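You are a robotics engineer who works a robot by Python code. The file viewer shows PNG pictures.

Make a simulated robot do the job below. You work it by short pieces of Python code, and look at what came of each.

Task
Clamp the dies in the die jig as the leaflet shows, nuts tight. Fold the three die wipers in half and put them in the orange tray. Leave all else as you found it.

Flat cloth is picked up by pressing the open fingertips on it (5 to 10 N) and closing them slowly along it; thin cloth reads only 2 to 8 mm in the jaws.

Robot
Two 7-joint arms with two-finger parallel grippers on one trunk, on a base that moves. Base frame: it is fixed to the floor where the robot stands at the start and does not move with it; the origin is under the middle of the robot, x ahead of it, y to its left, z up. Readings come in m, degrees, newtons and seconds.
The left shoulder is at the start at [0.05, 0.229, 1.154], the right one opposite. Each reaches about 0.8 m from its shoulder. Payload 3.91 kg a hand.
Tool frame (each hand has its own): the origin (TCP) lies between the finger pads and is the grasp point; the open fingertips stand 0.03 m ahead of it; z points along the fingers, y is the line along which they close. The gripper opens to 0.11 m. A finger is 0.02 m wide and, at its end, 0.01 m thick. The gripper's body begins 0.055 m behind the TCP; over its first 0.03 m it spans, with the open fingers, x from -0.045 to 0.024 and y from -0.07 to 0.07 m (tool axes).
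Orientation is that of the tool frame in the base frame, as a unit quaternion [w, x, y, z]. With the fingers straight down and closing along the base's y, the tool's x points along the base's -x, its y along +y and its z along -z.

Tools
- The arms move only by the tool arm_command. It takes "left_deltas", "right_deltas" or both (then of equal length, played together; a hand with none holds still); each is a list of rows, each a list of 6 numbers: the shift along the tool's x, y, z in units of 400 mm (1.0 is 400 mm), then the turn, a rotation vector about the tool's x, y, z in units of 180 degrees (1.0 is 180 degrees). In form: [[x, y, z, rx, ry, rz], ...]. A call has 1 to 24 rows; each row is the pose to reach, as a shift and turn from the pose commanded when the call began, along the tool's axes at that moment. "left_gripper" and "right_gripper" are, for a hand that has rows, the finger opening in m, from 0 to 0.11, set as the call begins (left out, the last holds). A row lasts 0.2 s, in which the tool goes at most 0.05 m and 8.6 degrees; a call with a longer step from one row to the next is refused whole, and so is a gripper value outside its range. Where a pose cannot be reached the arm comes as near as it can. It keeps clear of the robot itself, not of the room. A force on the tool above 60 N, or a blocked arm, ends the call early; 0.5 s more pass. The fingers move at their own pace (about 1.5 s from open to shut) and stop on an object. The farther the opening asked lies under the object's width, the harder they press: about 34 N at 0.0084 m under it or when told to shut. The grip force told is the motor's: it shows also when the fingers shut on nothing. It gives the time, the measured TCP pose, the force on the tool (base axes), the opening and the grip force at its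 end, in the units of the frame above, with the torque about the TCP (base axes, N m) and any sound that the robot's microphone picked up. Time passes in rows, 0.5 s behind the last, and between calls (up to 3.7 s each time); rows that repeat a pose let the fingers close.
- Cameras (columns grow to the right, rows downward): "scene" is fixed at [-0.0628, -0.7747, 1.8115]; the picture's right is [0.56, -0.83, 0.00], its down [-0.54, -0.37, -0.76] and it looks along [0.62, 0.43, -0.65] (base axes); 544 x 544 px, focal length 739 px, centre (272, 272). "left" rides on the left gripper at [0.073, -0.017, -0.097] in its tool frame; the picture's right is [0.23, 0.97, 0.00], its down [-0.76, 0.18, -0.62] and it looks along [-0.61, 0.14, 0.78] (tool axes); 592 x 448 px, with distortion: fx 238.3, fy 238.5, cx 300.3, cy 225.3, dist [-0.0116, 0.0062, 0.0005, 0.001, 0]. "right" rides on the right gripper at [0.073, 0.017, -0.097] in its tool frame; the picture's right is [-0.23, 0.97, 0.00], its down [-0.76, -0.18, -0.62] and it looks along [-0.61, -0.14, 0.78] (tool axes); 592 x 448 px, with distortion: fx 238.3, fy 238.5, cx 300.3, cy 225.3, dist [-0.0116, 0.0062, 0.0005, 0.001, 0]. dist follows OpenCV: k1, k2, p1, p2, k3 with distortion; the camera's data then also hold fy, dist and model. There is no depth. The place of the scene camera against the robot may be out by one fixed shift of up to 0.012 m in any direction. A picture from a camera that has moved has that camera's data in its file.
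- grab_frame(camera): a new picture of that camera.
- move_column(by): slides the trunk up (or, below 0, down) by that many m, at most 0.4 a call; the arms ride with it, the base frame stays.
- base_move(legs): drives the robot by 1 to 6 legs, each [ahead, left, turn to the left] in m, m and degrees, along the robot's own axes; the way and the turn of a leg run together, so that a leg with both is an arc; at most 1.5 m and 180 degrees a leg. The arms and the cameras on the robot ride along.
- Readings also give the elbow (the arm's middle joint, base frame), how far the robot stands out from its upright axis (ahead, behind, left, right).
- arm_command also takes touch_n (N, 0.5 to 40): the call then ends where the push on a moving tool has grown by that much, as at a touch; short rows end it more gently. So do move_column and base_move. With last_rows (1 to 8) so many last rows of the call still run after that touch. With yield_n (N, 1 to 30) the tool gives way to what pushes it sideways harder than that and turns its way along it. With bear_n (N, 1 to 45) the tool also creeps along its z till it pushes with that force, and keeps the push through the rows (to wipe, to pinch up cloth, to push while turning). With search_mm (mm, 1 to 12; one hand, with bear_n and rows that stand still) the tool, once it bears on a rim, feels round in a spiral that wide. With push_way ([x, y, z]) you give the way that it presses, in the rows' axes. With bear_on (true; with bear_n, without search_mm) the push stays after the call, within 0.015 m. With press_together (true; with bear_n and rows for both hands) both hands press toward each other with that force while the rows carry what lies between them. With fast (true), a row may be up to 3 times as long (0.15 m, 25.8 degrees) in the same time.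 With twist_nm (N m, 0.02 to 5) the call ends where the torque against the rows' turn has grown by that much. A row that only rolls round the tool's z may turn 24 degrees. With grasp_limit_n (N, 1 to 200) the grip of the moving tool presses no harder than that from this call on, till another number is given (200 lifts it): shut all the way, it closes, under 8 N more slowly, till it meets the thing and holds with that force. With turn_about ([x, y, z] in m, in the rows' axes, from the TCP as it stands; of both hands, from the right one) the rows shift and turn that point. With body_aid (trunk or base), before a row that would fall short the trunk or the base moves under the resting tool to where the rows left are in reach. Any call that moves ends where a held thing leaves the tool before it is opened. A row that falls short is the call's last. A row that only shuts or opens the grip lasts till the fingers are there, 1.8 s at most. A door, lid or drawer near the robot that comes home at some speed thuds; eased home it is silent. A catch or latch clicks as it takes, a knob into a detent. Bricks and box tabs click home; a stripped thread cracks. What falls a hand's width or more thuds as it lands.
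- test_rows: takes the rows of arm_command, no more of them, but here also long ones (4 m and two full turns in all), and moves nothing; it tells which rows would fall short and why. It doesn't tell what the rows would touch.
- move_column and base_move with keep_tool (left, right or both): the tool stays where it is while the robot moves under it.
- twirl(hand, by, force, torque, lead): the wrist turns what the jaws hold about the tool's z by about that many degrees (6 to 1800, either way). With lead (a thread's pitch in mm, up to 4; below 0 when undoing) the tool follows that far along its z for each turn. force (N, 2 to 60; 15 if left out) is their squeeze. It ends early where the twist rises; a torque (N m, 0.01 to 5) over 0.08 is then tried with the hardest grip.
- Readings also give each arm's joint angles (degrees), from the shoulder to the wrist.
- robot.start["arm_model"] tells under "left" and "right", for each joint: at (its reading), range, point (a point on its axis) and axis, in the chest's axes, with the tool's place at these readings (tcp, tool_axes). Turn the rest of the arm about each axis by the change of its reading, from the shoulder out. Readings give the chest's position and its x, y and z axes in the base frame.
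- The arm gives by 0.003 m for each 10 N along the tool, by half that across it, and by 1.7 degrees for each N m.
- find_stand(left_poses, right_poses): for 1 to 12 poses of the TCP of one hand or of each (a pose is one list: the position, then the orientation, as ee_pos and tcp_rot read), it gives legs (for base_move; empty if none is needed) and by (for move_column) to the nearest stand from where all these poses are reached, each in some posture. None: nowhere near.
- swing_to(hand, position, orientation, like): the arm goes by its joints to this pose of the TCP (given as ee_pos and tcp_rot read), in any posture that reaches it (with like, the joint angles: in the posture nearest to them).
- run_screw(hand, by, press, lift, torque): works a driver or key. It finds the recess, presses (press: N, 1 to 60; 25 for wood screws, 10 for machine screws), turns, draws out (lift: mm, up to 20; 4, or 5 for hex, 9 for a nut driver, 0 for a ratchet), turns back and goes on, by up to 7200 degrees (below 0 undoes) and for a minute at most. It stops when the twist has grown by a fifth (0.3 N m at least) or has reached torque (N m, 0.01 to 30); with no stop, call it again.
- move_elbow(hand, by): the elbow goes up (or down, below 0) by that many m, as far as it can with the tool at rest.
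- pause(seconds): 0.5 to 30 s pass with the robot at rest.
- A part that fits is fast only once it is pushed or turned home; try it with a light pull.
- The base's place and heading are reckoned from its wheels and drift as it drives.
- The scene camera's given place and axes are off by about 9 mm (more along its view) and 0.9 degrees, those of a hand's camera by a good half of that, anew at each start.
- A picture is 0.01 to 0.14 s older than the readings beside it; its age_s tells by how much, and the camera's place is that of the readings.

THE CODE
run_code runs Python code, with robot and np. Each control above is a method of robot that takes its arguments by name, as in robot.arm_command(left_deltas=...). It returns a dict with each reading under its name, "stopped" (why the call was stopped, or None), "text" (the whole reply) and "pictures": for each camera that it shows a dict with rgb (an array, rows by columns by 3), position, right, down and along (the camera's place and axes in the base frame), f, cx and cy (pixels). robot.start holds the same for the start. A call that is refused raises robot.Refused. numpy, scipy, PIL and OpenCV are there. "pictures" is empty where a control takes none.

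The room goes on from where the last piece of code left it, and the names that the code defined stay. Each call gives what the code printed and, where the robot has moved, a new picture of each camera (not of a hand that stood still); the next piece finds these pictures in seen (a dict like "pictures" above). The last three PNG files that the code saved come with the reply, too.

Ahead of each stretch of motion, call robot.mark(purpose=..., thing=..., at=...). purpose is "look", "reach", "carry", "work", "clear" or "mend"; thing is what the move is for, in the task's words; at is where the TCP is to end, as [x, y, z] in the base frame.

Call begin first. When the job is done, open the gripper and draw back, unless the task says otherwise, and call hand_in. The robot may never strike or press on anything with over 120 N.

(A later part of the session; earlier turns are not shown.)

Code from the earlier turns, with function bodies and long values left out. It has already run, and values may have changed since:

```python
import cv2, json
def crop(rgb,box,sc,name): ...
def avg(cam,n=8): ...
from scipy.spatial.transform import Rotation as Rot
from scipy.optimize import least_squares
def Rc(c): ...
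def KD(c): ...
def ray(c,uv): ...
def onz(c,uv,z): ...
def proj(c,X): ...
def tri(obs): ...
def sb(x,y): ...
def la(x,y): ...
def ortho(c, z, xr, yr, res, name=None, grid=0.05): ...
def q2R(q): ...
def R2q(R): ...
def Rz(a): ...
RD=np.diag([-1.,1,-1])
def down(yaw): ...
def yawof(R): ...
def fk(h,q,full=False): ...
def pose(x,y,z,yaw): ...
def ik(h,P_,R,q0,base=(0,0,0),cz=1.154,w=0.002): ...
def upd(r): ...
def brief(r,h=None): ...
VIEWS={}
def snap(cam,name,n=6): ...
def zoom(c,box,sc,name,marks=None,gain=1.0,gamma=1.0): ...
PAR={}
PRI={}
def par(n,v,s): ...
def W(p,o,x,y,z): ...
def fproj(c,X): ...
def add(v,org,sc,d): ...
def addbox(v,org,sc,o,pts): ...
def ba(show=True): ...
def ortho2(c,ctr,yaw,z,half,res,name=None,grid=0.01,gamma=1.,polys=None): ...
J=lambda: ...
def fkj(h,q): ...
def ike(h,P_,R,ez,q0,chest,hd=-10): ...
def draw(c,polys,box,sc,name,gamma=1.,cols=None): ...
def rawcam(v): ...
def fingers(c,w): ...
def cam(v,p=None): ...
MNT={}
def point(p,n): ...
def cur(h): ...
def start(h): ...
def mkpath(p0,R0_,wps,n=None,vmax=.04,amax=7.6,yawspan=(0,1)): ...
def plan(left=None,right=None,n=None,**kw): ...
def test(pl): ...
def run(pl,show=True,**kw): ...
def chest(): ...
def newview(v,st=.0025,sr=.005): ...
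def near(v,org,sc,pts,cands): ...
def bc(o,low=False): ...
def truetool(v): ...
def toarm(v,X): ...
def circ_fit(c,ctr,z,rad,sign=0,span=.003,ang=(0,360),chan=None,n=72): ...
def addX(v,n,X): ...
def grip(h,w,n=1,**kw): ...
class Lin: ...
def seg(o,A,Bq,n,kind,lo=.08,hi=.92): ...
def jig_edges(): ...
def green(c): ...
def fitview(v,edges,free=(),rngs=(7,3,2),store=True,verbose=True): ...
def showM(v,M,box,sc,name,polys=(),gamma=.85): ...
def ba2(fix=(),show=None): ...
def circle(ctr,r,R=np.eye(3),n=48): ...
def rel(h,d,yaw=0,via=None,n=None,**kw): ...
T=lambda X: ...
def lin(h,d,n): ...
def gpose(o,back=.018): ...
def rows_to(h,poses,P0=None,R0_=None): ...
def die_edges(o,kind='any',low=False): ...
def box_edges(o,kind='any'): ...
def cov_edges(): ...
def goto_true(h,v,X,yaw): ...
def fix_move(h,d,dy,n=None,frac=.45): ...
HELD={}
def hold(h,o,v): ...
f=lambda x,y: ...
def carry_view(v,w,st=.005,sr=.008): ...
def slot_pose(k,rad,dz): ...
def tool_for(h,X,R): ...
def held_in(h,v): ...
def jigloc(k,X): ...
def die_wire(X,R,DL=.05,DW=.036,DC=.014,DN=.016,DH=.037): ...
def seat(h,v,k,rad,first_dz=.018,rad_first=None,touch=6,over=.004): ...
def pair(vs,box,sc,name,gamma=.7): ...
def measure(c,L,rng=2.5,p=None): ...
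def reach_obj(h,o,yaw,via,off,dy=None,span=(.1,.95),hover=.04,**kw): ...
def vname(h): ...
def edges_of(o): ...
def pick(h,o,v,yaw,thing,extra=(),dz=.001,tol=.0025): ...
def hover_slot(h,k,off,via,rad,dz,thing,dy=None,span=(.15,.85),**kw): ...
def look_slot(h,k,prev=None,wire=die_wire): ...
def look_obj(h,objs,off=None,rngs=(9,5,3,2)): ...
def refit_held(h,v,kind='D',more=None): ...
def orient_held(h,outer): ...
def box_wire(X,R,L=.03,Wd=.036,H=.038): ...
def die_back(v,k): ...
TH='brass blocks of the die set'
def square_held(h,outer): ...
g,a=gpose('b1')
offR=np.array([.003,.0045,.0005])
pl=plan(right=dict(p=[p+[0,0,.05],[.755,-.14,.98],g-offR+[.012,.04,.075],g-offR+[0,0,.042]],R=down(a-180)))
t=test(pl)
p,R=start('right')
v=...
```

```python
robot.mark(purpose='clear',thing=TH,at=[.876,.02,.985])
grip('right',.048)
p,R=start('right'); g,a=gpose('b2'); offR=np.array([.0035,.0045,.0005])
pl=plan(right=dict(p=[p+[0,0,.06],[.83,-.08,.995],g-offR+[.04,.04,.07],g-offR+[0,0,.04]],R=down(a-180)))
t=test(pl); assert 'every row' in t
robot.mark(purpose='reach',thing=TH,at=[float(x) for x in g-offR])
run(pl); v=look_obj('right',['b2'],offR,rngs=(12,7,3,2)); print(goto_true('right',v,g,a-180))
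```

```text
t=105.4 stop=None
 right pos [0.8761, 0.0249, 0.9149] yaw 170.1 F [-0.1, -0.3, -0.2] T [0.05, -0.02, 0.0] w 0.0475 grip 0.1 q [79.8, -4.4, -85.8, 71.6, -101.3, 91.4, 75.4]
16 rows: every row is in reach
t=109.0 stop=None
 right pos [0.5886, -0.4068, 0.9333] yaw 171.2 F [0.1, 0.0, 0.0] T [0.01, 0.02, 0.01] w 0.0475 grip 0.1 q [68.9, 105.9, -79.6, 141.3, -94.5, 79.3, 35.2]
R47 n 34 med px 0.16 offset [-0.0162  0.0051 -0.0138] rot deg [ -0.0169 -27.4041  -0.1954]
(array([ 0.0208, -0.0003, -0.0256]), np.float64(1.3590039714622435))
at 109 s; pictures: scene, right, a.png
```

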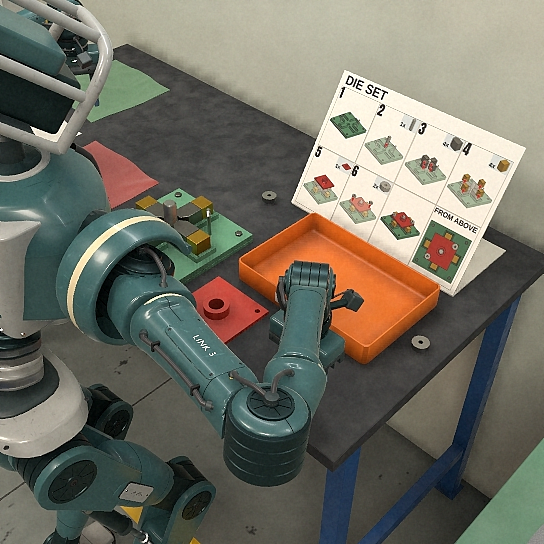

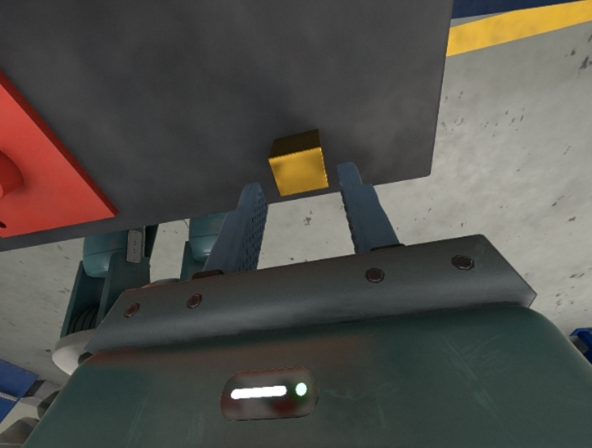

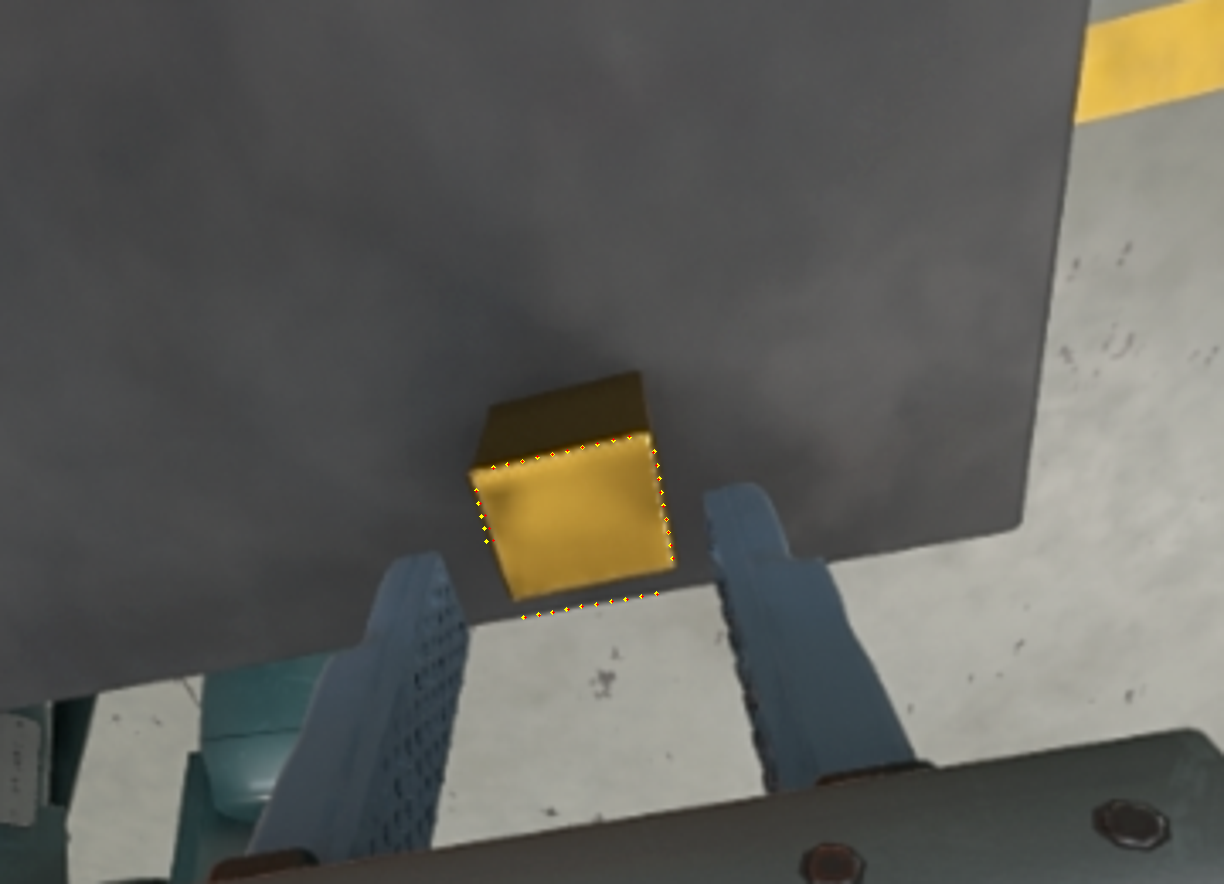

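```python
def edges_of(o): return die_edges(o,'bright') if o[0]=='D' else box_edges(o,'red')
v=look_obj('right',['b2'],offR,rngs=(6,3,2)); d,dy=goto_true('right',v,g,a-180); print(d,dy)
assert np.abs(d[:2]).max()<.005 and abs(d[2]+.04)<.004
w,w2=pick('right','b2',v,a-180,TH); square_held('right',False)
p,R=start('right')
v=hover_slot('right','near',np.array([.001,.003,.0015]),lambda tp,out:[p+[.004,0,.05],[.665,-.27,.97],[.695,-.04,.985],tp+out*.006+[0,-.006,.035]],.087,.028,TH)
die_back(v,'near')
```

```text
R48 n 40 med px 0.11 offset [ 0.0042  0.0047 -0.0007] rot deg [-0.0369 -0.0623 -0.0857]
[ 0.0005  0.0001 -0.0387] 0.12088588718779647
t=110.2 stop=None
 right pos [0.5891, -0.4061, 0.896] yaw 171.2 F [0.2, 0.2, 0.0] T [-0.03, 0.03, 0.0] w 0.0475 grip 0.0 q [64.4, 103.5, -84.6, 139.9, -101.8, 73.1, 37.2]
R49 n 36 med px 0.26 offset [0.0045 0.0038 0.001 ] rot deg [ 0.069   0.0801 -0.178 ]
in tool [-0.0004 -0.0002  0.0021] 0.21319662069663536
t=110.9 stop=None
 right pos [0.5891, -0.4059, 0.896] yaw 171.2 F [0.3, 0.7, 0.2] T [-0.01, 0.03, 0.01] w 0.0356 grip 34.0 q [64.3, 103.5, -84.6, 139.9, -101.8, 73.1, 37.3]
held [-0.0005  0.      0.0501]
15 rows: every row is in reach
[[0.591, -0.406, 0.917], [0.601, -0.399, 0.953], [0.623, -0.364, 0.96], [0.643, -0.327, 0.965], [0.66, -0.288, 0.968], [0.67, -0.248, 0.972], [0.676, -0.206, 0.976], [0.682, -0.164, 0.979], [0.686, -0.123, 0.982], [0.69, -0.081, 0.984], [0.695, -0.039, 0.985], [0.699, 0.003, 0.984], [0.704, 0.045, 0.979], [0.71, 0.054, 0.954], [0.712, 0.055, 0.942]]
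t=114.5 stop=None
 right pos [0.7111, 0.0547, 0.9409] yaw 170.0 F [0.0, 0.0, -3.2] T [0.0, 0.0, 0.01] w 0.0356 grip 33.7 q [82.7, -3.8, -88.9, 104.9, -96.5, 93.6, 108.4]
R51 n 59 med px 0.1 offset [0.0002 0.0001 0.0001] rot deg [ 0.5869 -0.1823 -0.18  ]
held in slot frame [-0.0879 -0.0028  0.026 ] rot err [ 0.3586 -0.1619 -0.2141]
near die back [-0.0646 -0.0005  0.    ] yaw -0.1703391976611215 n 43
at 115 s; pictures: scene, right, b.png, a.png
```

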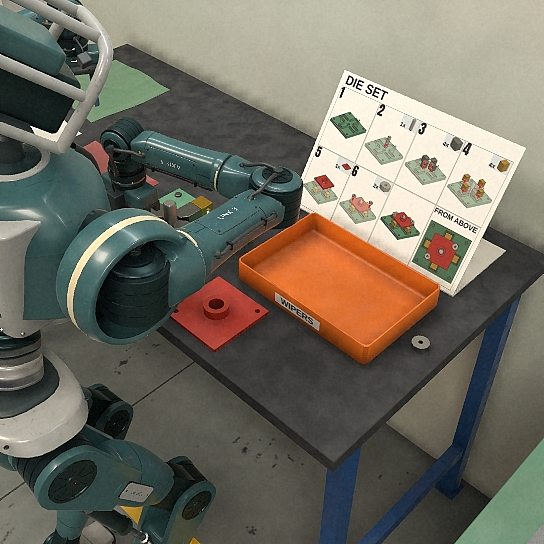

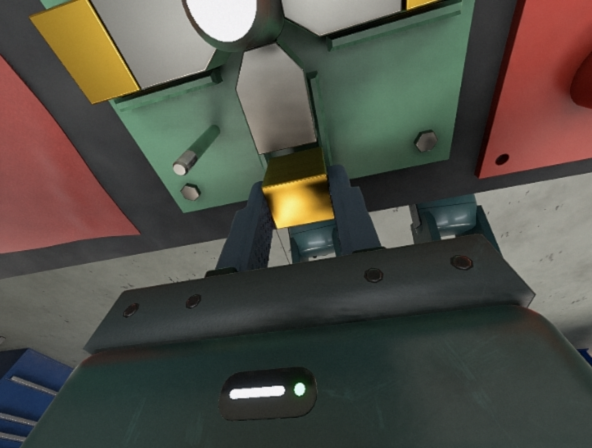

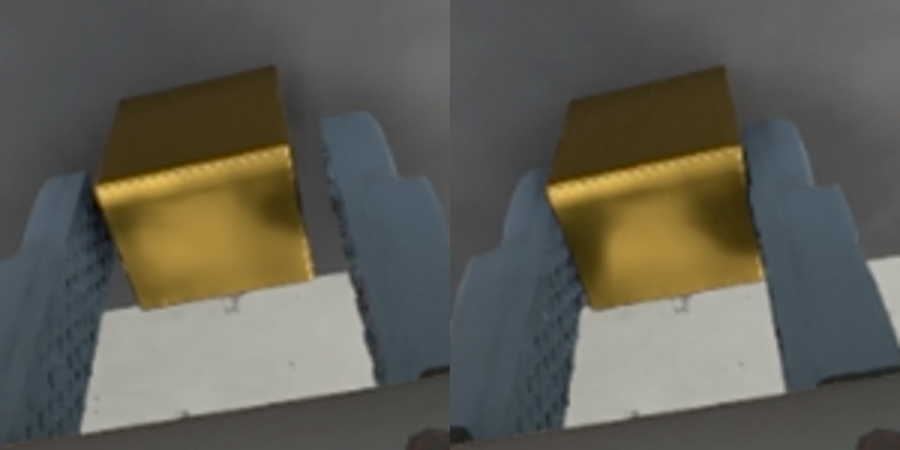

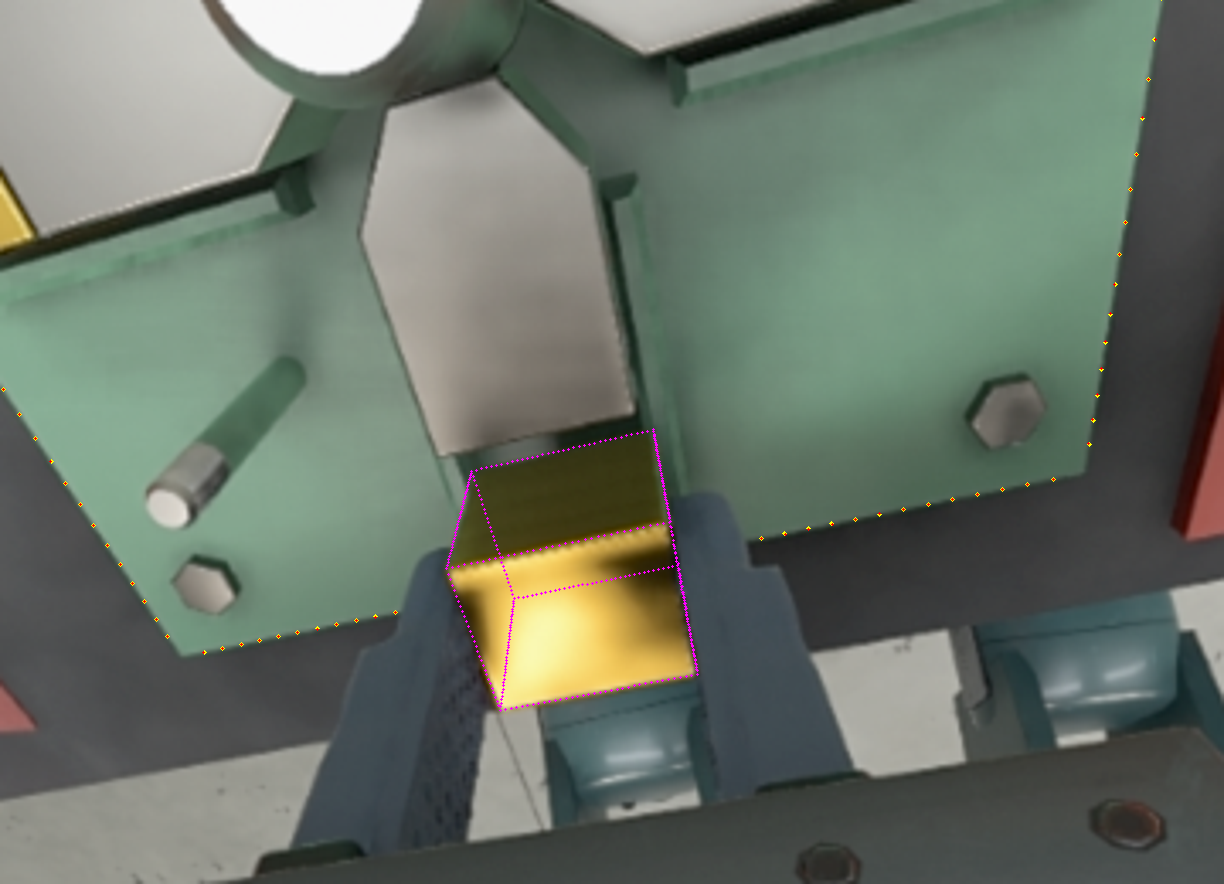

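```python
HELD['right']=(np.array([-.0001,0,.0496]),HELD['right'][1])
r=seat('right',v,'near',.0805,first_dz=.022,rad_first=.0805,over=.002,touch=7)
v2=look_slot('right','near',v)
```

```text
right off by [-0.0001 -0.      0.0026]
t=116.8 stop=stopped in row 6 (right hand): the force on the tool changed by as much as was asked; the commanded pose now lies on the row's line, as far along as the tool got
 right pos [0.7191, 0.0563, 0.9158] yaw 170.0 F [-0.2, -0.1, -2.3] T [0.05, -0.01, 0.0] w 0.0356 grip 33.3 q [80.7, -3.8, -91.6, 102.7, -99.2, 91.3, 106.5]
height over floor at stop 0.0006459630050217324
R52 n 77 med px 0.06 offset [0.0005 0.0003 0.0005] rot deg [ 0.5082 -0.1925 -0.0987]
held in slot frame [-0.0797  0.0003  0.0017] rot err [ 0.2799 -0.1722 -0.1328]
at 117 s; pictures: scene, right, a.png
```

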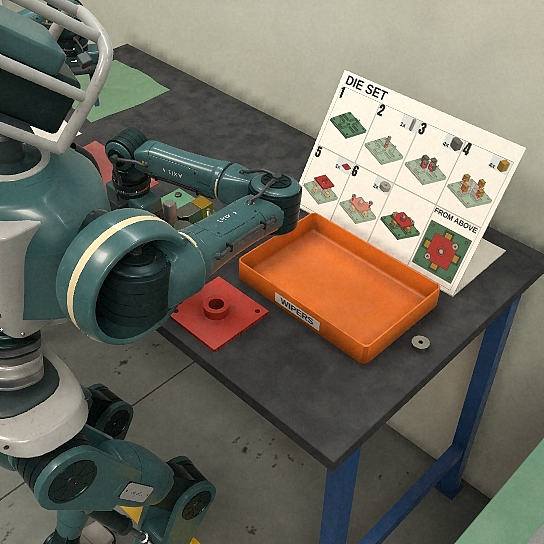

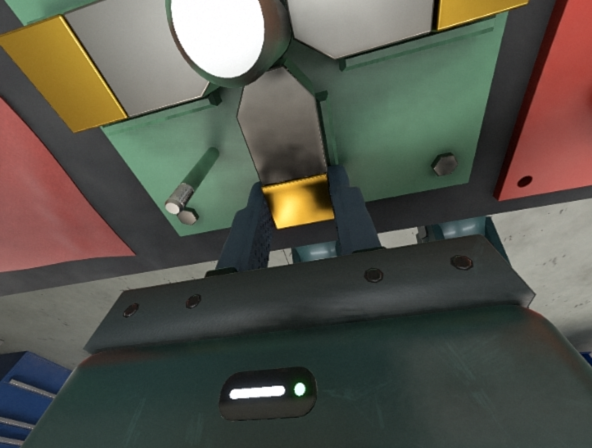

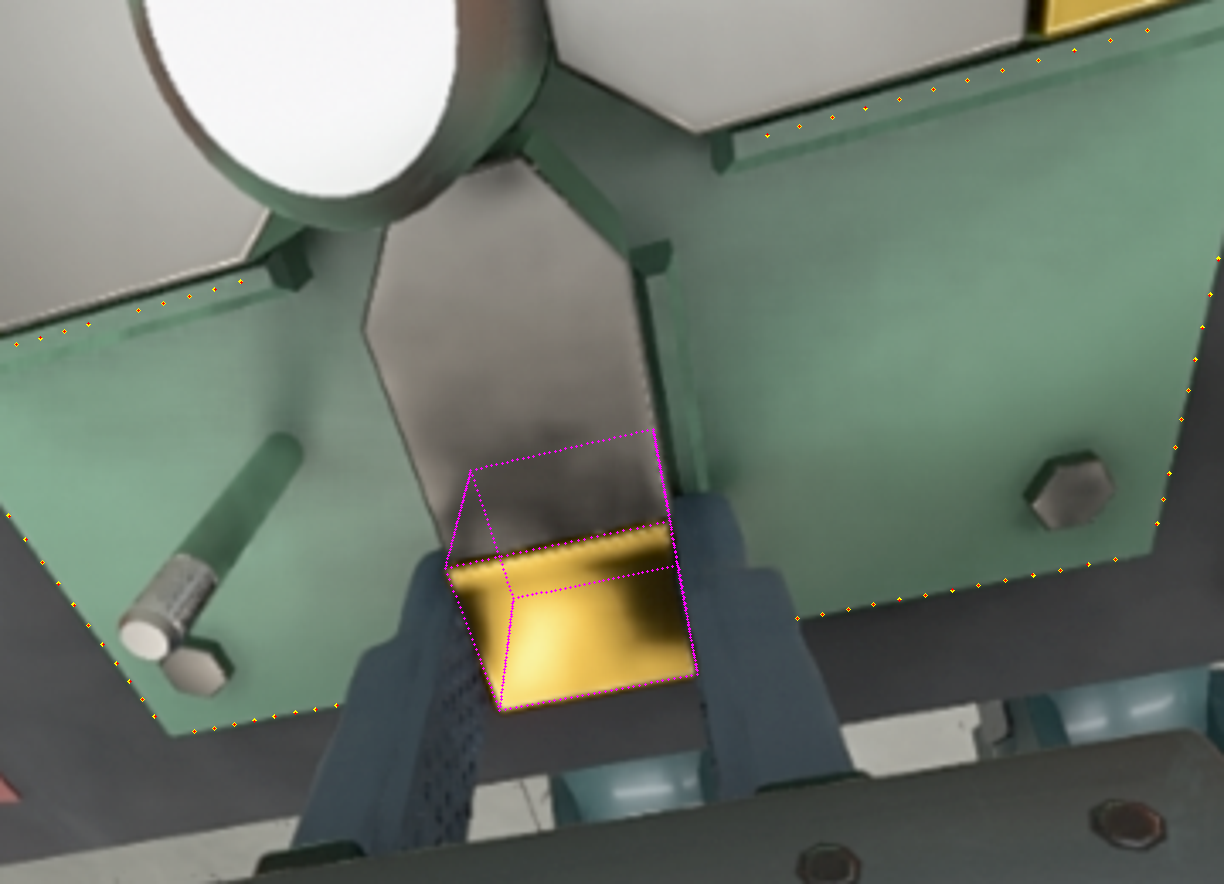

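```python
robot.mark(purpose='clear',thing=TH,at=[.719,.05,.975])
grip('right',.052)
p,R=start('right'); gc=W(PAR,'cov',0,0,PAR['zt']+PAR['CT']+.032); offR=np.array([.0015,.002,.0005]); print(gc)
pl=plan(right=dict(p=[p+[0,0,.05],[.70,-.05,.975],gc-offR+[0,0,.04]],R=down(-145),span=(.25,1)))
t=test(pl); assert 'every row' in t; print([(np.round(a_,3).tolist(),round(yawof(b))) for a_,b in pl['right']])
robot.mark(purpose='reach',thing='cover plate of the die set',at=[float(x) for x in gc-offR])
run(pl); v=look_obj('right',['cov','jig'],offR,rngs=(6,3,2)); print(goto_true('right',v,gc,-145))
ortho2(cam(v),gc,np.degrees(PAR['cov_a']),PAR['zt']+PAR['CB'],.03,.0001,'b.png',grid=.005)
```

```text
t=117.3 stop=None
 right pos [0.7192, 0.0563, 0.9159] yaw 170.0 F [-0.1, 0.0, 0.2] T [-0.01, -0.02, 0.0] w 0.0515 grip 0.1 q [80.7, -3.8, -91.6, 102.7, -99.2, 91.3, 106.5]
[ 0.6824 -0.1576  0.885 ]
9 rows: every row is in reach
[([0.719, 0.056, 0.938], 170), ([0.717, 0.042, 0.97], 170), ([0.709, -0.0, 0.974], 176), ([0.703, -0.035, 0.975], -176), ([0.697, -0.066, 0.974], -168), ([0.692, -0.095, 0.965], -160), ([0.687, -0.125, 0.949], -152), ([0.683, -0.149, 0.932], -147), ([0.681, -0.16, 0.925], -145)]
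t=119.6 stop=None
 right pos [0.6808, -0.1602, 0.9235] yaw -144.6 F [0.0, 0.0, 0.1] T [-0.01, 0.0, 0.01] w 0.0515 grip 0.1 q [78.8, 40.8, -88.5, 135.9, -99.9, 91.9, 49.4]
R53 n 110 med px 0.11 offset [0.001  0.0026 0.0006] rot deg [ 0.5341  0.021  -0.014 ]
(array([ 0.0006,  0.0001, -0.0391]), np.float64(-0.3701419469145435))
at 120 s; pictures: scene, right, a.png, b.png
```

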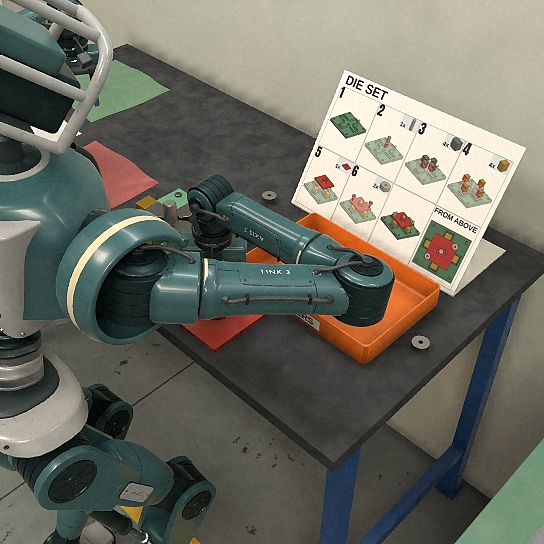

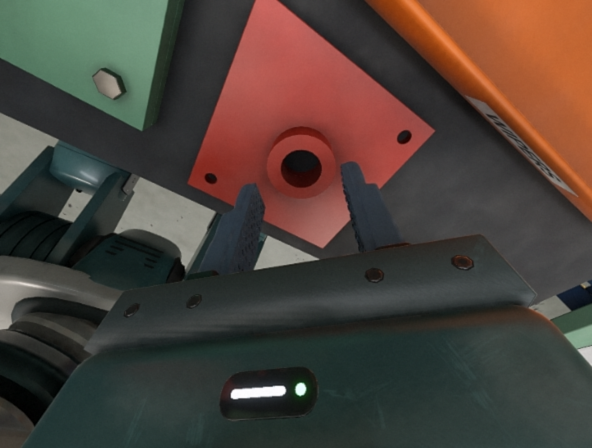

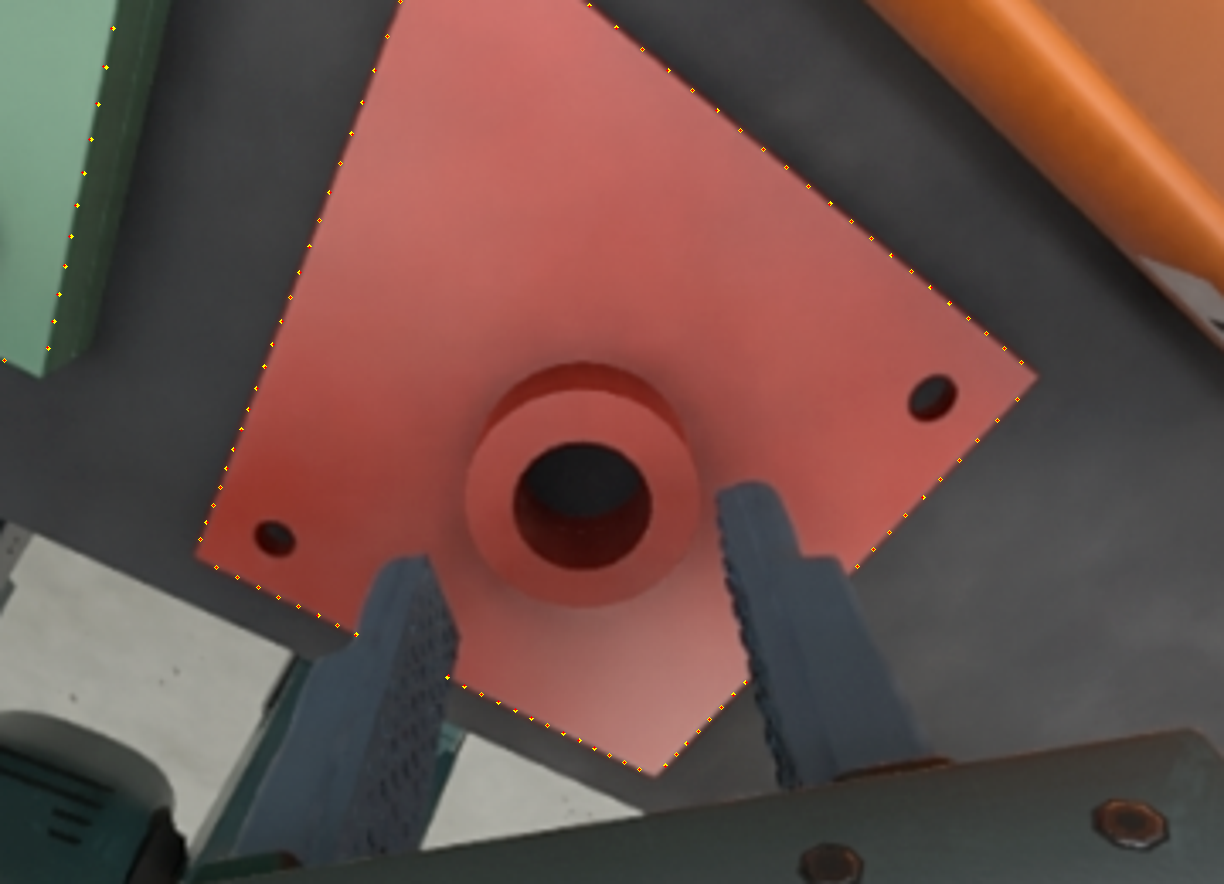

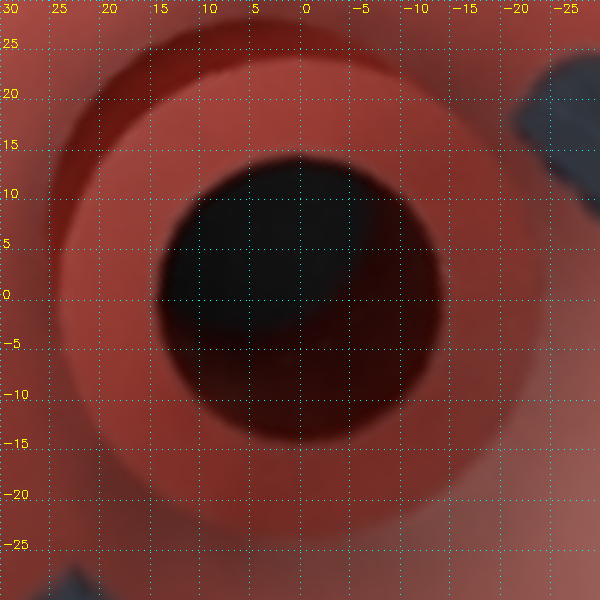

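```python
d,dy=goto_true('right',v,gc+[0,0,.0005],-145)
r=run(fix_move('right',d,dy,n=5),right_gripper=.062)
w=vname('right'); snap('right',w); carry_view(w,v); M=fitview(w,cov_edges()+jig_edges(),rngs=(4,2)); p,R=truetool(w); e=R.T@(gc-p); print('in tool',e)
assert np.abs(e).max()<.002
grip('right',0)
w2=vname('right'); snap('right',w2); carry_view(w2,w); M=fitview(w2,cov_edges(),rngs=(4,2)); hold('right','cov',w2); print(HELD['right'])
pair([VIEWS[w],VIEWS[w2]],(150,20,480,290),2,'a.png',gamma=1)
```

```text
t=120.9 stop=None
 right pos [0.6814, -0.1595, 0.8853] yaw -145.0 F [-0.1, -0.2, 1.2] T [0.02, -0.03, 0.02] w 0.0616 grip 0.1 q [74.3, 40.6, -92.5, 134.0, -107.3, 89.2, 48.8]
R54 n 84 med px 0.12 offset [0.0014 0.0027 0.0009] rot deg [ 0.4222  0.0532 -0.0452]
in tool [-0.0007  0.0004  0.0012]
t=121.9 stop=None
 right pos [0.6822, -0.1594, 0.8851] yaw -145.1 F [0.1, -1.1, 0.0] T [0.25, -0.07, -0.05] w 0.0461 grip 34.3 q [74.3, 40.4, -92.5, 133.8, -107.3, 89.4, 48.9]
R55 n 67 med px 0.02 offset [0.0018 0.0027 0.0011] rot deg [ 0.4953  0.1095 -0.0883]
(array([-0.0018,  0.0001,  0.0393]), array([[ 0.7102,  0.704 ,  0.0009],
       [ 0.704 , -0.7102, -0.0069],
       [-0.0042,  0.0055, -1.    ]]))
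at 122 s; pictures: scene, right, a.png
```

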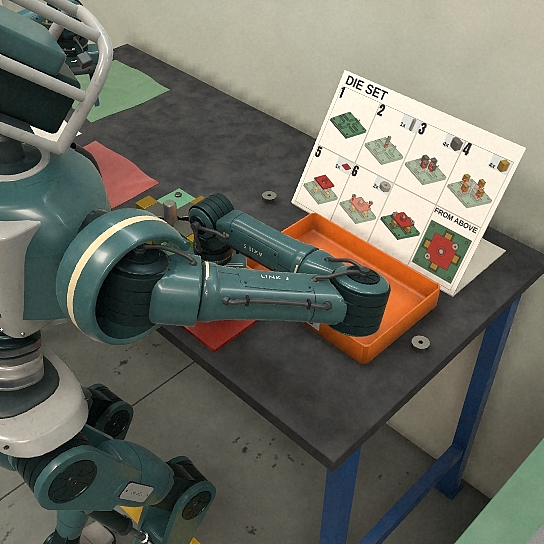

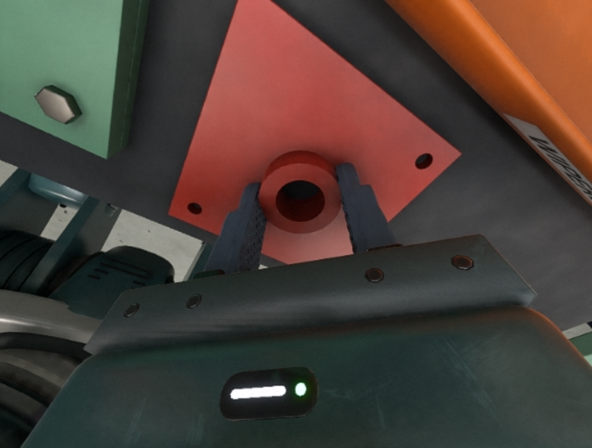

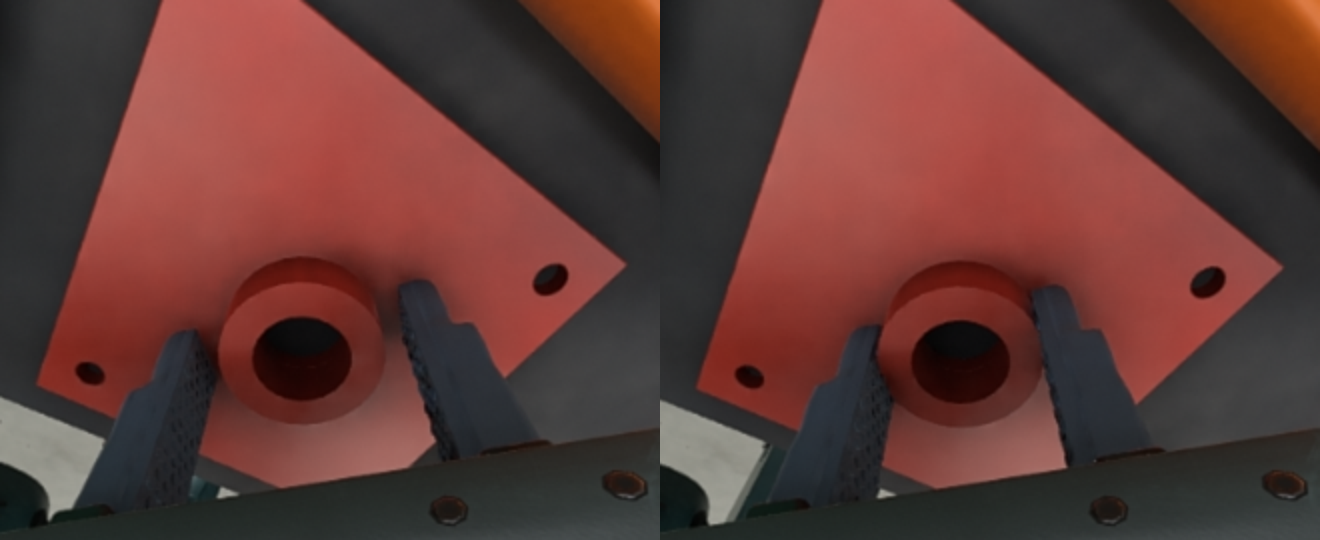

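```python
JC=point(PAR,'jig.hole')
fitview('R31',jig_edges(),rngs=(2,2),verbose=False); fitview('R30',jig_edges(),rngs=(2,2),verbose=False); fitview('L23',jig_edges(),rngs=(3,2),verbose=False); fitview('L24',jig_edges(),rngs=(3,2),verbose=False)
def circ_obs(vs,X0,rad,span,ang=(0,360)):
    obs=[]
    for v_ in vs:
        X,r_,e=circ_fit(cam(v_),X0,X0[2],rad,sign=-1,span=span,ang=ang); obs.append((cam(v_),fproj(cam(v_),X)[0])); print('  ',v_,jigloc('near',X),round(r_,4),round(e,2))
    X,e=tri(obs); print('tri',jigloc('near',X),np.round(e,4)); return X
pt=circ_obs(['R30','R31','L23','L24'],JC+[0,0,.08],.0105,.002)
sA=circ_obs(['R51','R52','L23','L24','R6','R7'],point(PAR,'jig.tNL'),.003,.0012)
sB=circ_obs(['R30','R31','R40','R41','R25','R26'],point(PAR,'jig.tFR'),.003,.0012)
Rj=Rz(np.degrees(PAR['jig_a']))
tp,tR=tool_for('right',JC+[0,0,.08+.014],Rj); tp=tp-[.0008,.003,.0015]; print(tp,yawof(tR))
p,R=start('right')
pl=plan(right=dict(p=[p+[-.001,0,.06],p+[.015,.03,.112],tp+[-.03,-.05,.01],tp],R=down(yawof(tR))),vmax=.035)
t=test(pl); print([np.round(a_,3).tolist() for a_,b in pl['right']])
```

```text
R30 [-0.0005  0.0005  0.08  ] 0.0106 0.03
   R31 [-0.0005  0.0006  0.08  ] 0.0105 0.03
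   L23 [-0.0008  0.0003  0.08  ] 0.0106 0.03
   L24 [-0.0009  0.0003  0.08  ] 0.0106 0.03
tri [-0.0008  0.0004  0.0796] [0.0002 0.0002 0.0002 0.0002]
   R51 [-0.0537  0.0533  0.0633] 0.0031 0.08
   R52 [-0.054   0.0537  0.0633] 0.0031 0.09
   L23 [-0.0539  0.0534  0.0633] 0.0031 0.09
   L24 [-0.0542  0.0537  0.0633] 0.0031 0.07
   R6 [-0.0531  0.0531  0.0633] 0.0031 0.06
   R7 [-0.0532  0.0532  0.0633] 0.0031 0.04
tri [-0.0533  0.0529  0.0642] [0.0001 0.0001 0.0001 0.     0.0001 0.0001]
   R30 [ 0.0533 -0.0537  0.0633] 0.003 0.05
   R31 [ 0.0535 -0.0538  0.0633] 0.003 0.09
   R40 [ 0.0534 -0.0536  0.0633] 0.003 0.04
   R41 [ 0.0535 -0.0535  0.0633] 0.003 0.05
   R25 [ 0.0524 -0.0533  0.0633] 0.0031 0.07
   R26 [ 0.0524 -0.0535  0.0633] 0.0031 0.06
tri [ 0.0531 -0.0531  0.0642] [0.0001 0.0001 0.0002 0.0001 0.0001 0.    ]
[0.7987 0.0406 0.9968] -145.2006494506512
11 rows: every row is in reach
[[0.681, -0.159, 0.903], [0.681, -0.159, 0.937], [0.684, -0.153, 0.97], [0.694, -0.134, 0.996], [0.711, -0.105, 1.002], [0.728, -0.076, 1.004], [0.746, -0.046, 1.006], [0.764, -0.017, 1.007], [0.782, 0.012, 1.005], [0.794, 0.032, 1.0], [0.799, 0.041, 0.997]]
at 122 s; pictures: scene
```

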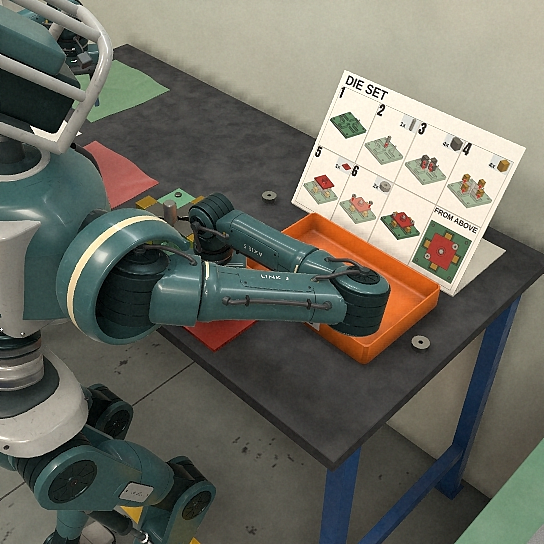

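```python
robot.mark(purpose='carry',thing='cover plate of the die set',at=[.799,.04,.945])
run(plan(right=dict(p=[p+[-.001,0,.06],p+[.012,.025,.112]],R=R),vmax=.035))
def cover_in_hand(v):
    c=VIEWS[v]; tm,Rm=MNT['right']; t,Rh=HELD['right']; Rw=RD@Rm; tp=np.array([PAR['cov_x'],PAR['cov_y'],PAR['zt']])
    Rt=Rz(np.degrees(PAR['cov_a']))@Rh.T; tp=tp-Rt@t; Rw=Rt@Rm; n='H'+v
    VIEWS[n]=dict(c,position=tp+Rt@tm,right=Rw[:,0],down=Rw[:,1],along=Rw[:,2],tp=tp,tR=Rt); newview(n,.003,.03)
    M=fitview(n,cov_edges(),rngs=(6,3,2),store=False); hold('right','cov',n); print('cover in hand',HELD['right'][0],'normal',HELD['right'][1][:,2]); return n,M
v=vname('right'); snap('right',v); n,M=cover_in_hand(v)
if np.linalg.norm(HELD['right'][1][:2,2])<.04:
    tp,tR=tool_for('right',JC+[0,0,.08+.013],Rj); tp=tp-[.0008,.003,.0015]
    run(plan(right=dict(p=[tp+[-.04,-.07,.008],tp],R=down(yawof(tR))),vmax=.035))
    v=vname('right'); snap('right',v); n,M2=cover_in_hand(v); newview(v,.003,.004)
    for i in range(3): PAR[f'{v}_vt{i}']=[.0008,.003,.0015][i]; PRI[f'{v}_vt{i}']=(PAR[f'{v}_vt{i}'],.0015)
    M=fitview(v,jig_edges(),rngs=(5,3,2)); X,Rh=held_in('right',v); print(jigloc('near',X),np.degrees(Rot.from_matrix(Rh@Rj.T).as_rotvec()))
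    showM(v,M,(0,0,592,300),2.3,'a.png')
```

```text
t=123.3 stop=None
 right pos [0.6939, -0.1349, 0.9974] yaw -145.1 F [0.0, -0.2, -4.3] T [0.02, 0.0, 0.0] w 0.0461 grip 33.8 q [88.0, 34.0, -80.4, 131.9, -85.4, 97.3, 53.2]
HR56 n 65 med px 0.12 offset [0.     0.0005 0.0001] rot deg [-0.249   0.1069 -0.1097]
cover in hand [-0.0019  0.0004  0.0394] normal [-0.0031 -0.0044 -1.    ]
t=125.3 stop=None
 right pos [0.7985, 0.041, 0.9951] yaw -145.2 F [0.3, -0.6, -3.9] T [0.07, 0.04, 0.0] w 0.0461 grip 33.5 q [90.0, -2.4, -84.3, 89.7, -90.0, 95.7, 47.2]
HR57 n 67 med px 0.22 offset [-0.0001 -0.0008  0.0003] rot deg [ 0.7698 -0.8091  0.0883]
cover in hand [-0.0021 -0.0001  0.0396] normal [ 0.0161 -0.0074 -0.9998]
R57 n 55 med px 0.02 offset [0.0005 0.003  0.0007] rot deg [ 0.366  -0.0171  0.0021]
[-0.001   0.0002  0.0911] [-0.4321  0.6443  0.0293]
at 125 s; pictures: scene, right, a.png
```

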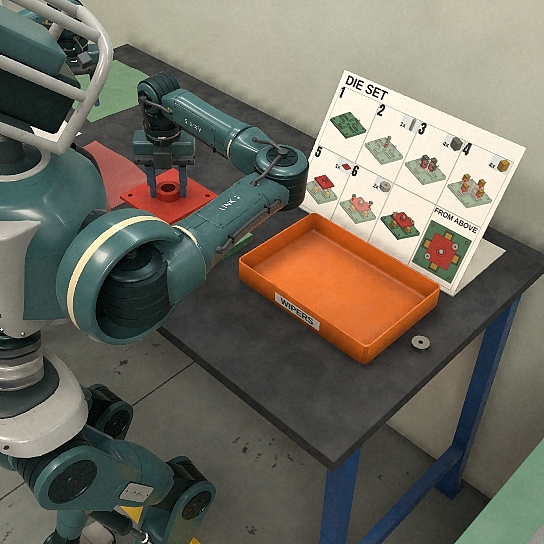

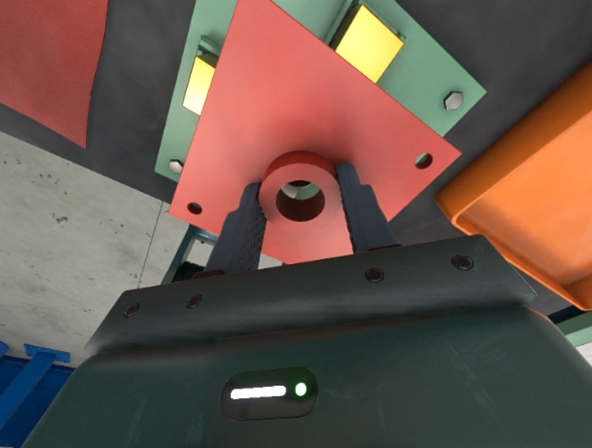

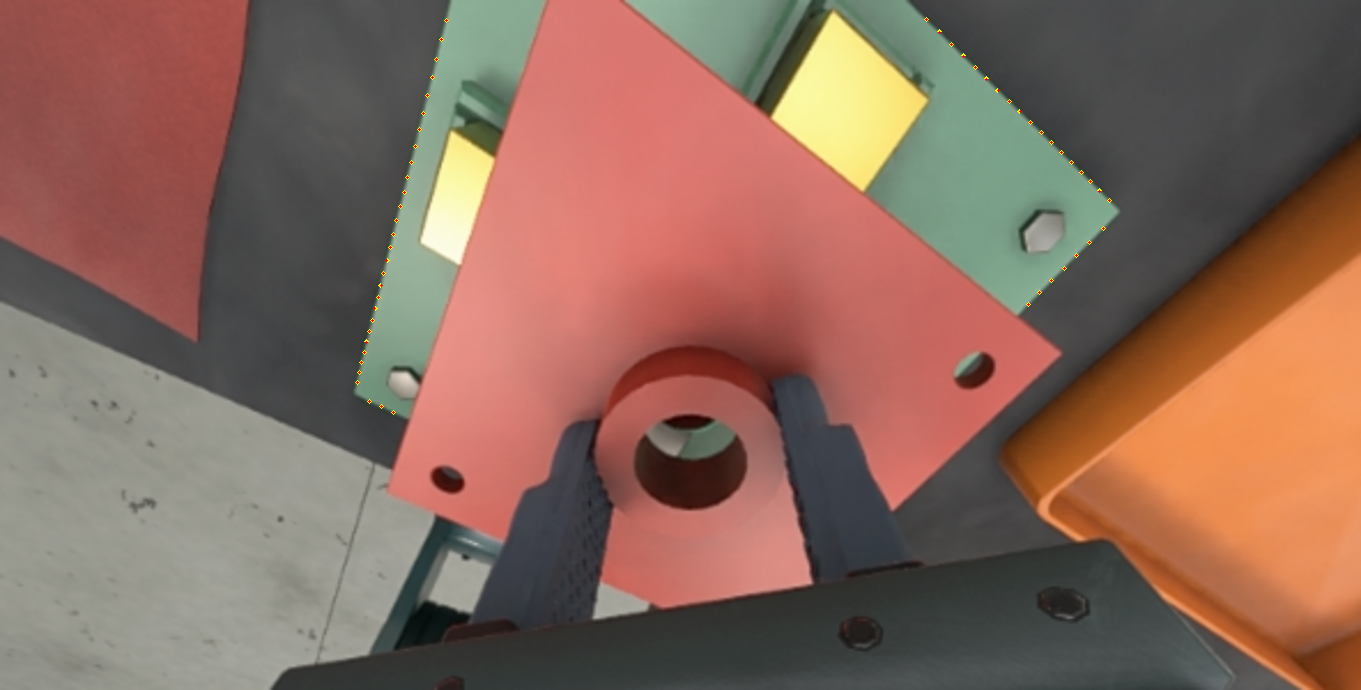

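```python
cover_in_hand('R56'); X,Rh=held_in('right',v); l=jigloc('near',X); dyaw=-np.degrees(Rot.from_matrix(Rh@Rj.T).as_rotvec()[2]); print(l,dyaw)
p,R=start('right'); R2_=Rz(dyaw)@R
def at(x,y,z): return (p+Rj@(np.array([x,y,z])-l),R2_)
rows=[at(-.0006,.0003,.085),at(-.0006,.0003,.078),at(-.0002,.0001,.072),at(0,0,.066),at(0,0,.059),at(0,0,.052),at(0,0,.046),at(0,0,.042),at(0,0,.037)]
r=run({'right':rows},touch_n=7); print('height',cur('right')[0][2]-at(0,0,0)[0][2])
v2=vname('right'); snap('right',v2); zoom(VIEWS[v2],(130,60,490,280),3.6,'a.png',gamma=.8)
```

```text
HR56 n 65 med px 0.13 offset [ 0.0001  0.0008 -0.0003] rot deg [-0.7166  0.7353 -0.1013]
cover in hand [-0.0019  0.0004  0.0394] normal [-0.0016 -0.0044 -1.    ]
[-0.0005 -0.      0.0914] -0.12934315292789386
  right off by [0.0001 0.0007 0.0035]
t=128.3 stop=stopped in row 9 (right hand): the force on the tool changed by as much as was asked; the commanded pose now lies on the row's line, as far along as the tool got
 right pos [0.7993, 0.0417, 0.945] yaw -145.1 F [-0.8, 0.1, -2.6] T [-0.06, -0.04, 0.02] w 0.0461 grip 33.9 q [85.6, -2.3, -88.9, 89.6, -94.4, 91.3, 46.9]
height 0.04050022836978484
at 128 s; pictures: scene, right, a.png
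```

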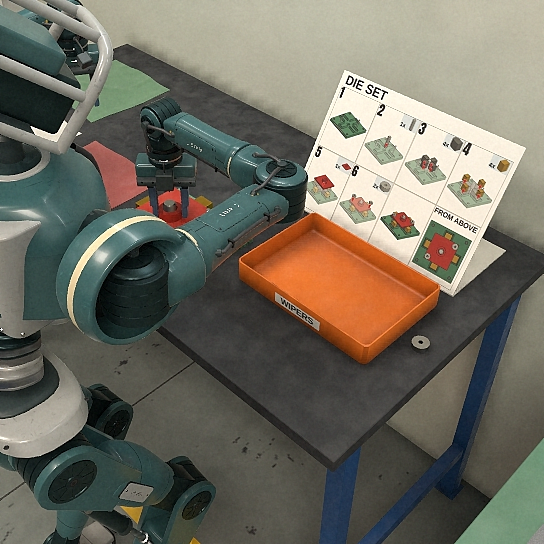

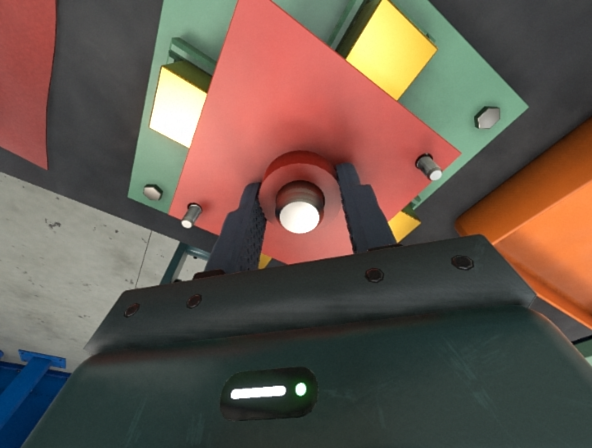

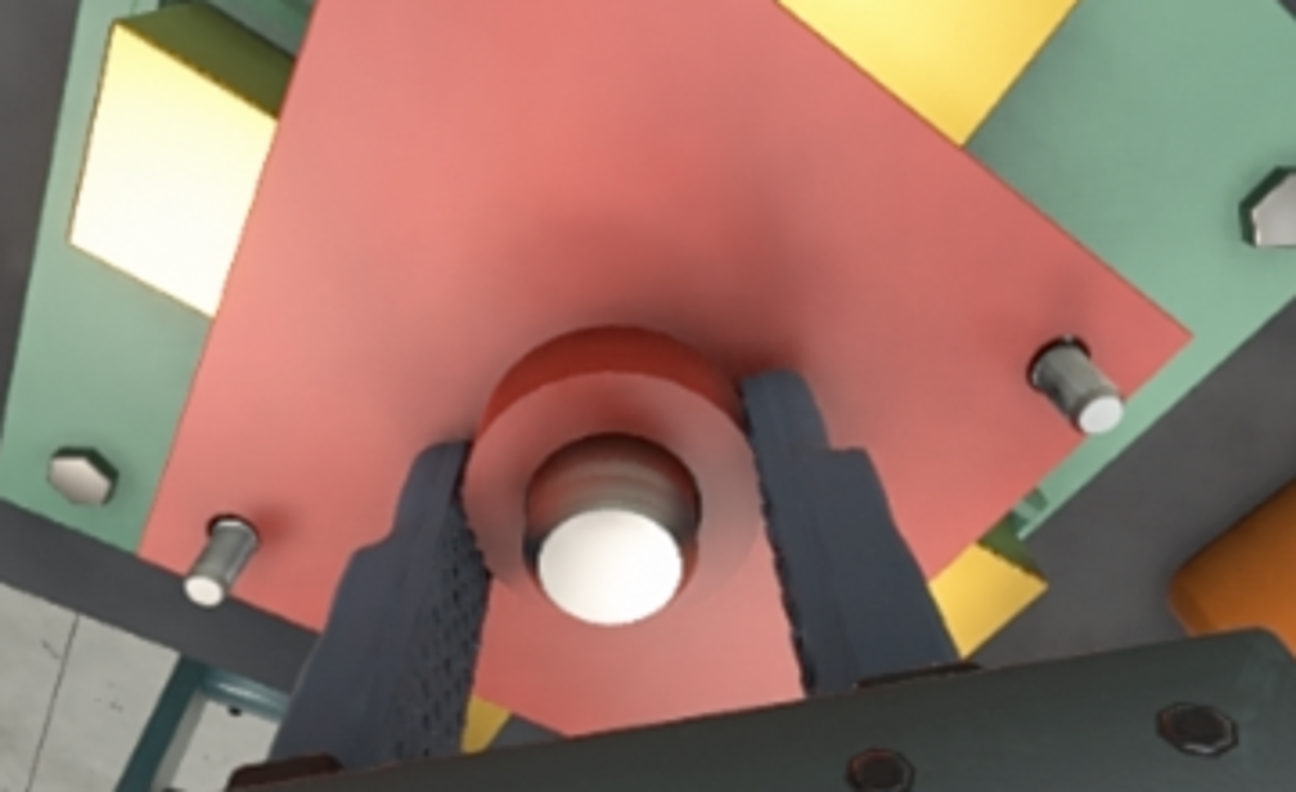

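```python
robot.mark(purpose='clear',thing='cover plate of the die set',at=[.799,.04,1.0])
grip('right',.058)
def nut_phase(c,X):
    g=c['rgb'].astype(np.float32).mean(2); A=np.radians(np.arange(0,360,2.)); rr=np.linspace(.0125,.019,66)
    P_=np.stack([X[0]+np.outer(np.cos(A),rr),X[1]+np.outer(np.sin(A),rr),np.full((len(A),66),X[2])],-1)
    uv=(fproj(c,P_.reshape(-1,3))-.5).astype(np.float32).reshape(len(A),66,2)
    pr=cv2.GaussianBlur(cv2.remap(g,uv[...,0].copy(),uv[...,1].copy(),cv2.INTER_CUBIC),(9,1),2); dd=-np.gradient(pr,axis=1); k=dd.argmax(1); ok=dd.max(1)>.3*np.median(dd.max(1))
    E=P_[np.arange(len(A)),k,:2][ok]
    def res(x):
        D=E-x[:2]; a=np.arctan2(D[:,1],D[:,0]); b=(a-x[3]+np.pi/12)%(np.pi/6)-np.pi/12
        return (np.linalg.norm(D,axis=1)*np.cos(b)-x[2])*1e3
    s=min([least_squares(res,[X[0],X[1],.0155,a0],loss='cauchy',f_scale=.12,x_scale=[.001,.001,.001,.1]) for a0 in(0,.17,.35)],key=lambda s:s.cost)
    return np.r_[s.x[:2],X[2]],s.x[2],np.degrees(s.x[3])%30,np.median(np.abs(s.fun))
for v_,o in(('R3','n1'),('R32','n1'),('R42','n1'),('L7','n2'),('L5','n2')): print(v_,point(PAR,o+'.t'),nut_phase(cam(v_),point(PAR,o+'.t')))
print(PAR['NH'])
```

```text
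t=128.8 stop=None
 right pos [0.7998, 0.0414, 0.9451] yaw -145.1 F [0.2, 0.1, 0.4] T [-0.03, 0.0, 0.02] w 0.0583 grip 0.4 q [85.5, -2.1, -88.8, 89.5, -94.3, 91.2, 46.6]
R3 [ 0.8193 -0.5029  0.8609] (array([ 0.8196, -0.5033,  0.8609]), np.float64(0.015630455437221743), np.float64(23.442393600670936), np.float64(0.13865043460321946))
R32 [ 0.8193 -0.5029  0.8609] (array([ 0.8173, -0.5034,  0.8609]), np.float64(0.01598638387551024), np.float64(24.023914767345182), np.float64(0.12646708907199794))
R42 [ 0.8193 -0.5029  0.8609] (array([ 0.8196, -0.503 ,  0.8609]), np.float64(0.015590071902318443), np.float64(23.41426951875262), np.float64(0.09012428102770156))
L7 [ 1.028  -0.0379  0.8609] (array([ 1.0284, -0.0381,  0.8609]), np.float64(0.015513973370821556), np.float64(26.170389467580822), np.float64(0.10188978354255893))
L5 [ 1.028  -0.0379  0.8609] (array([ 1.0286, -0.0377,  0.8609]), np.float64(0.015559130598302993), np.float64(26.08537576394094), np.float64(0.08762783233313455))
0.014028981386930402
at 129 s; pictures: scene, right
```

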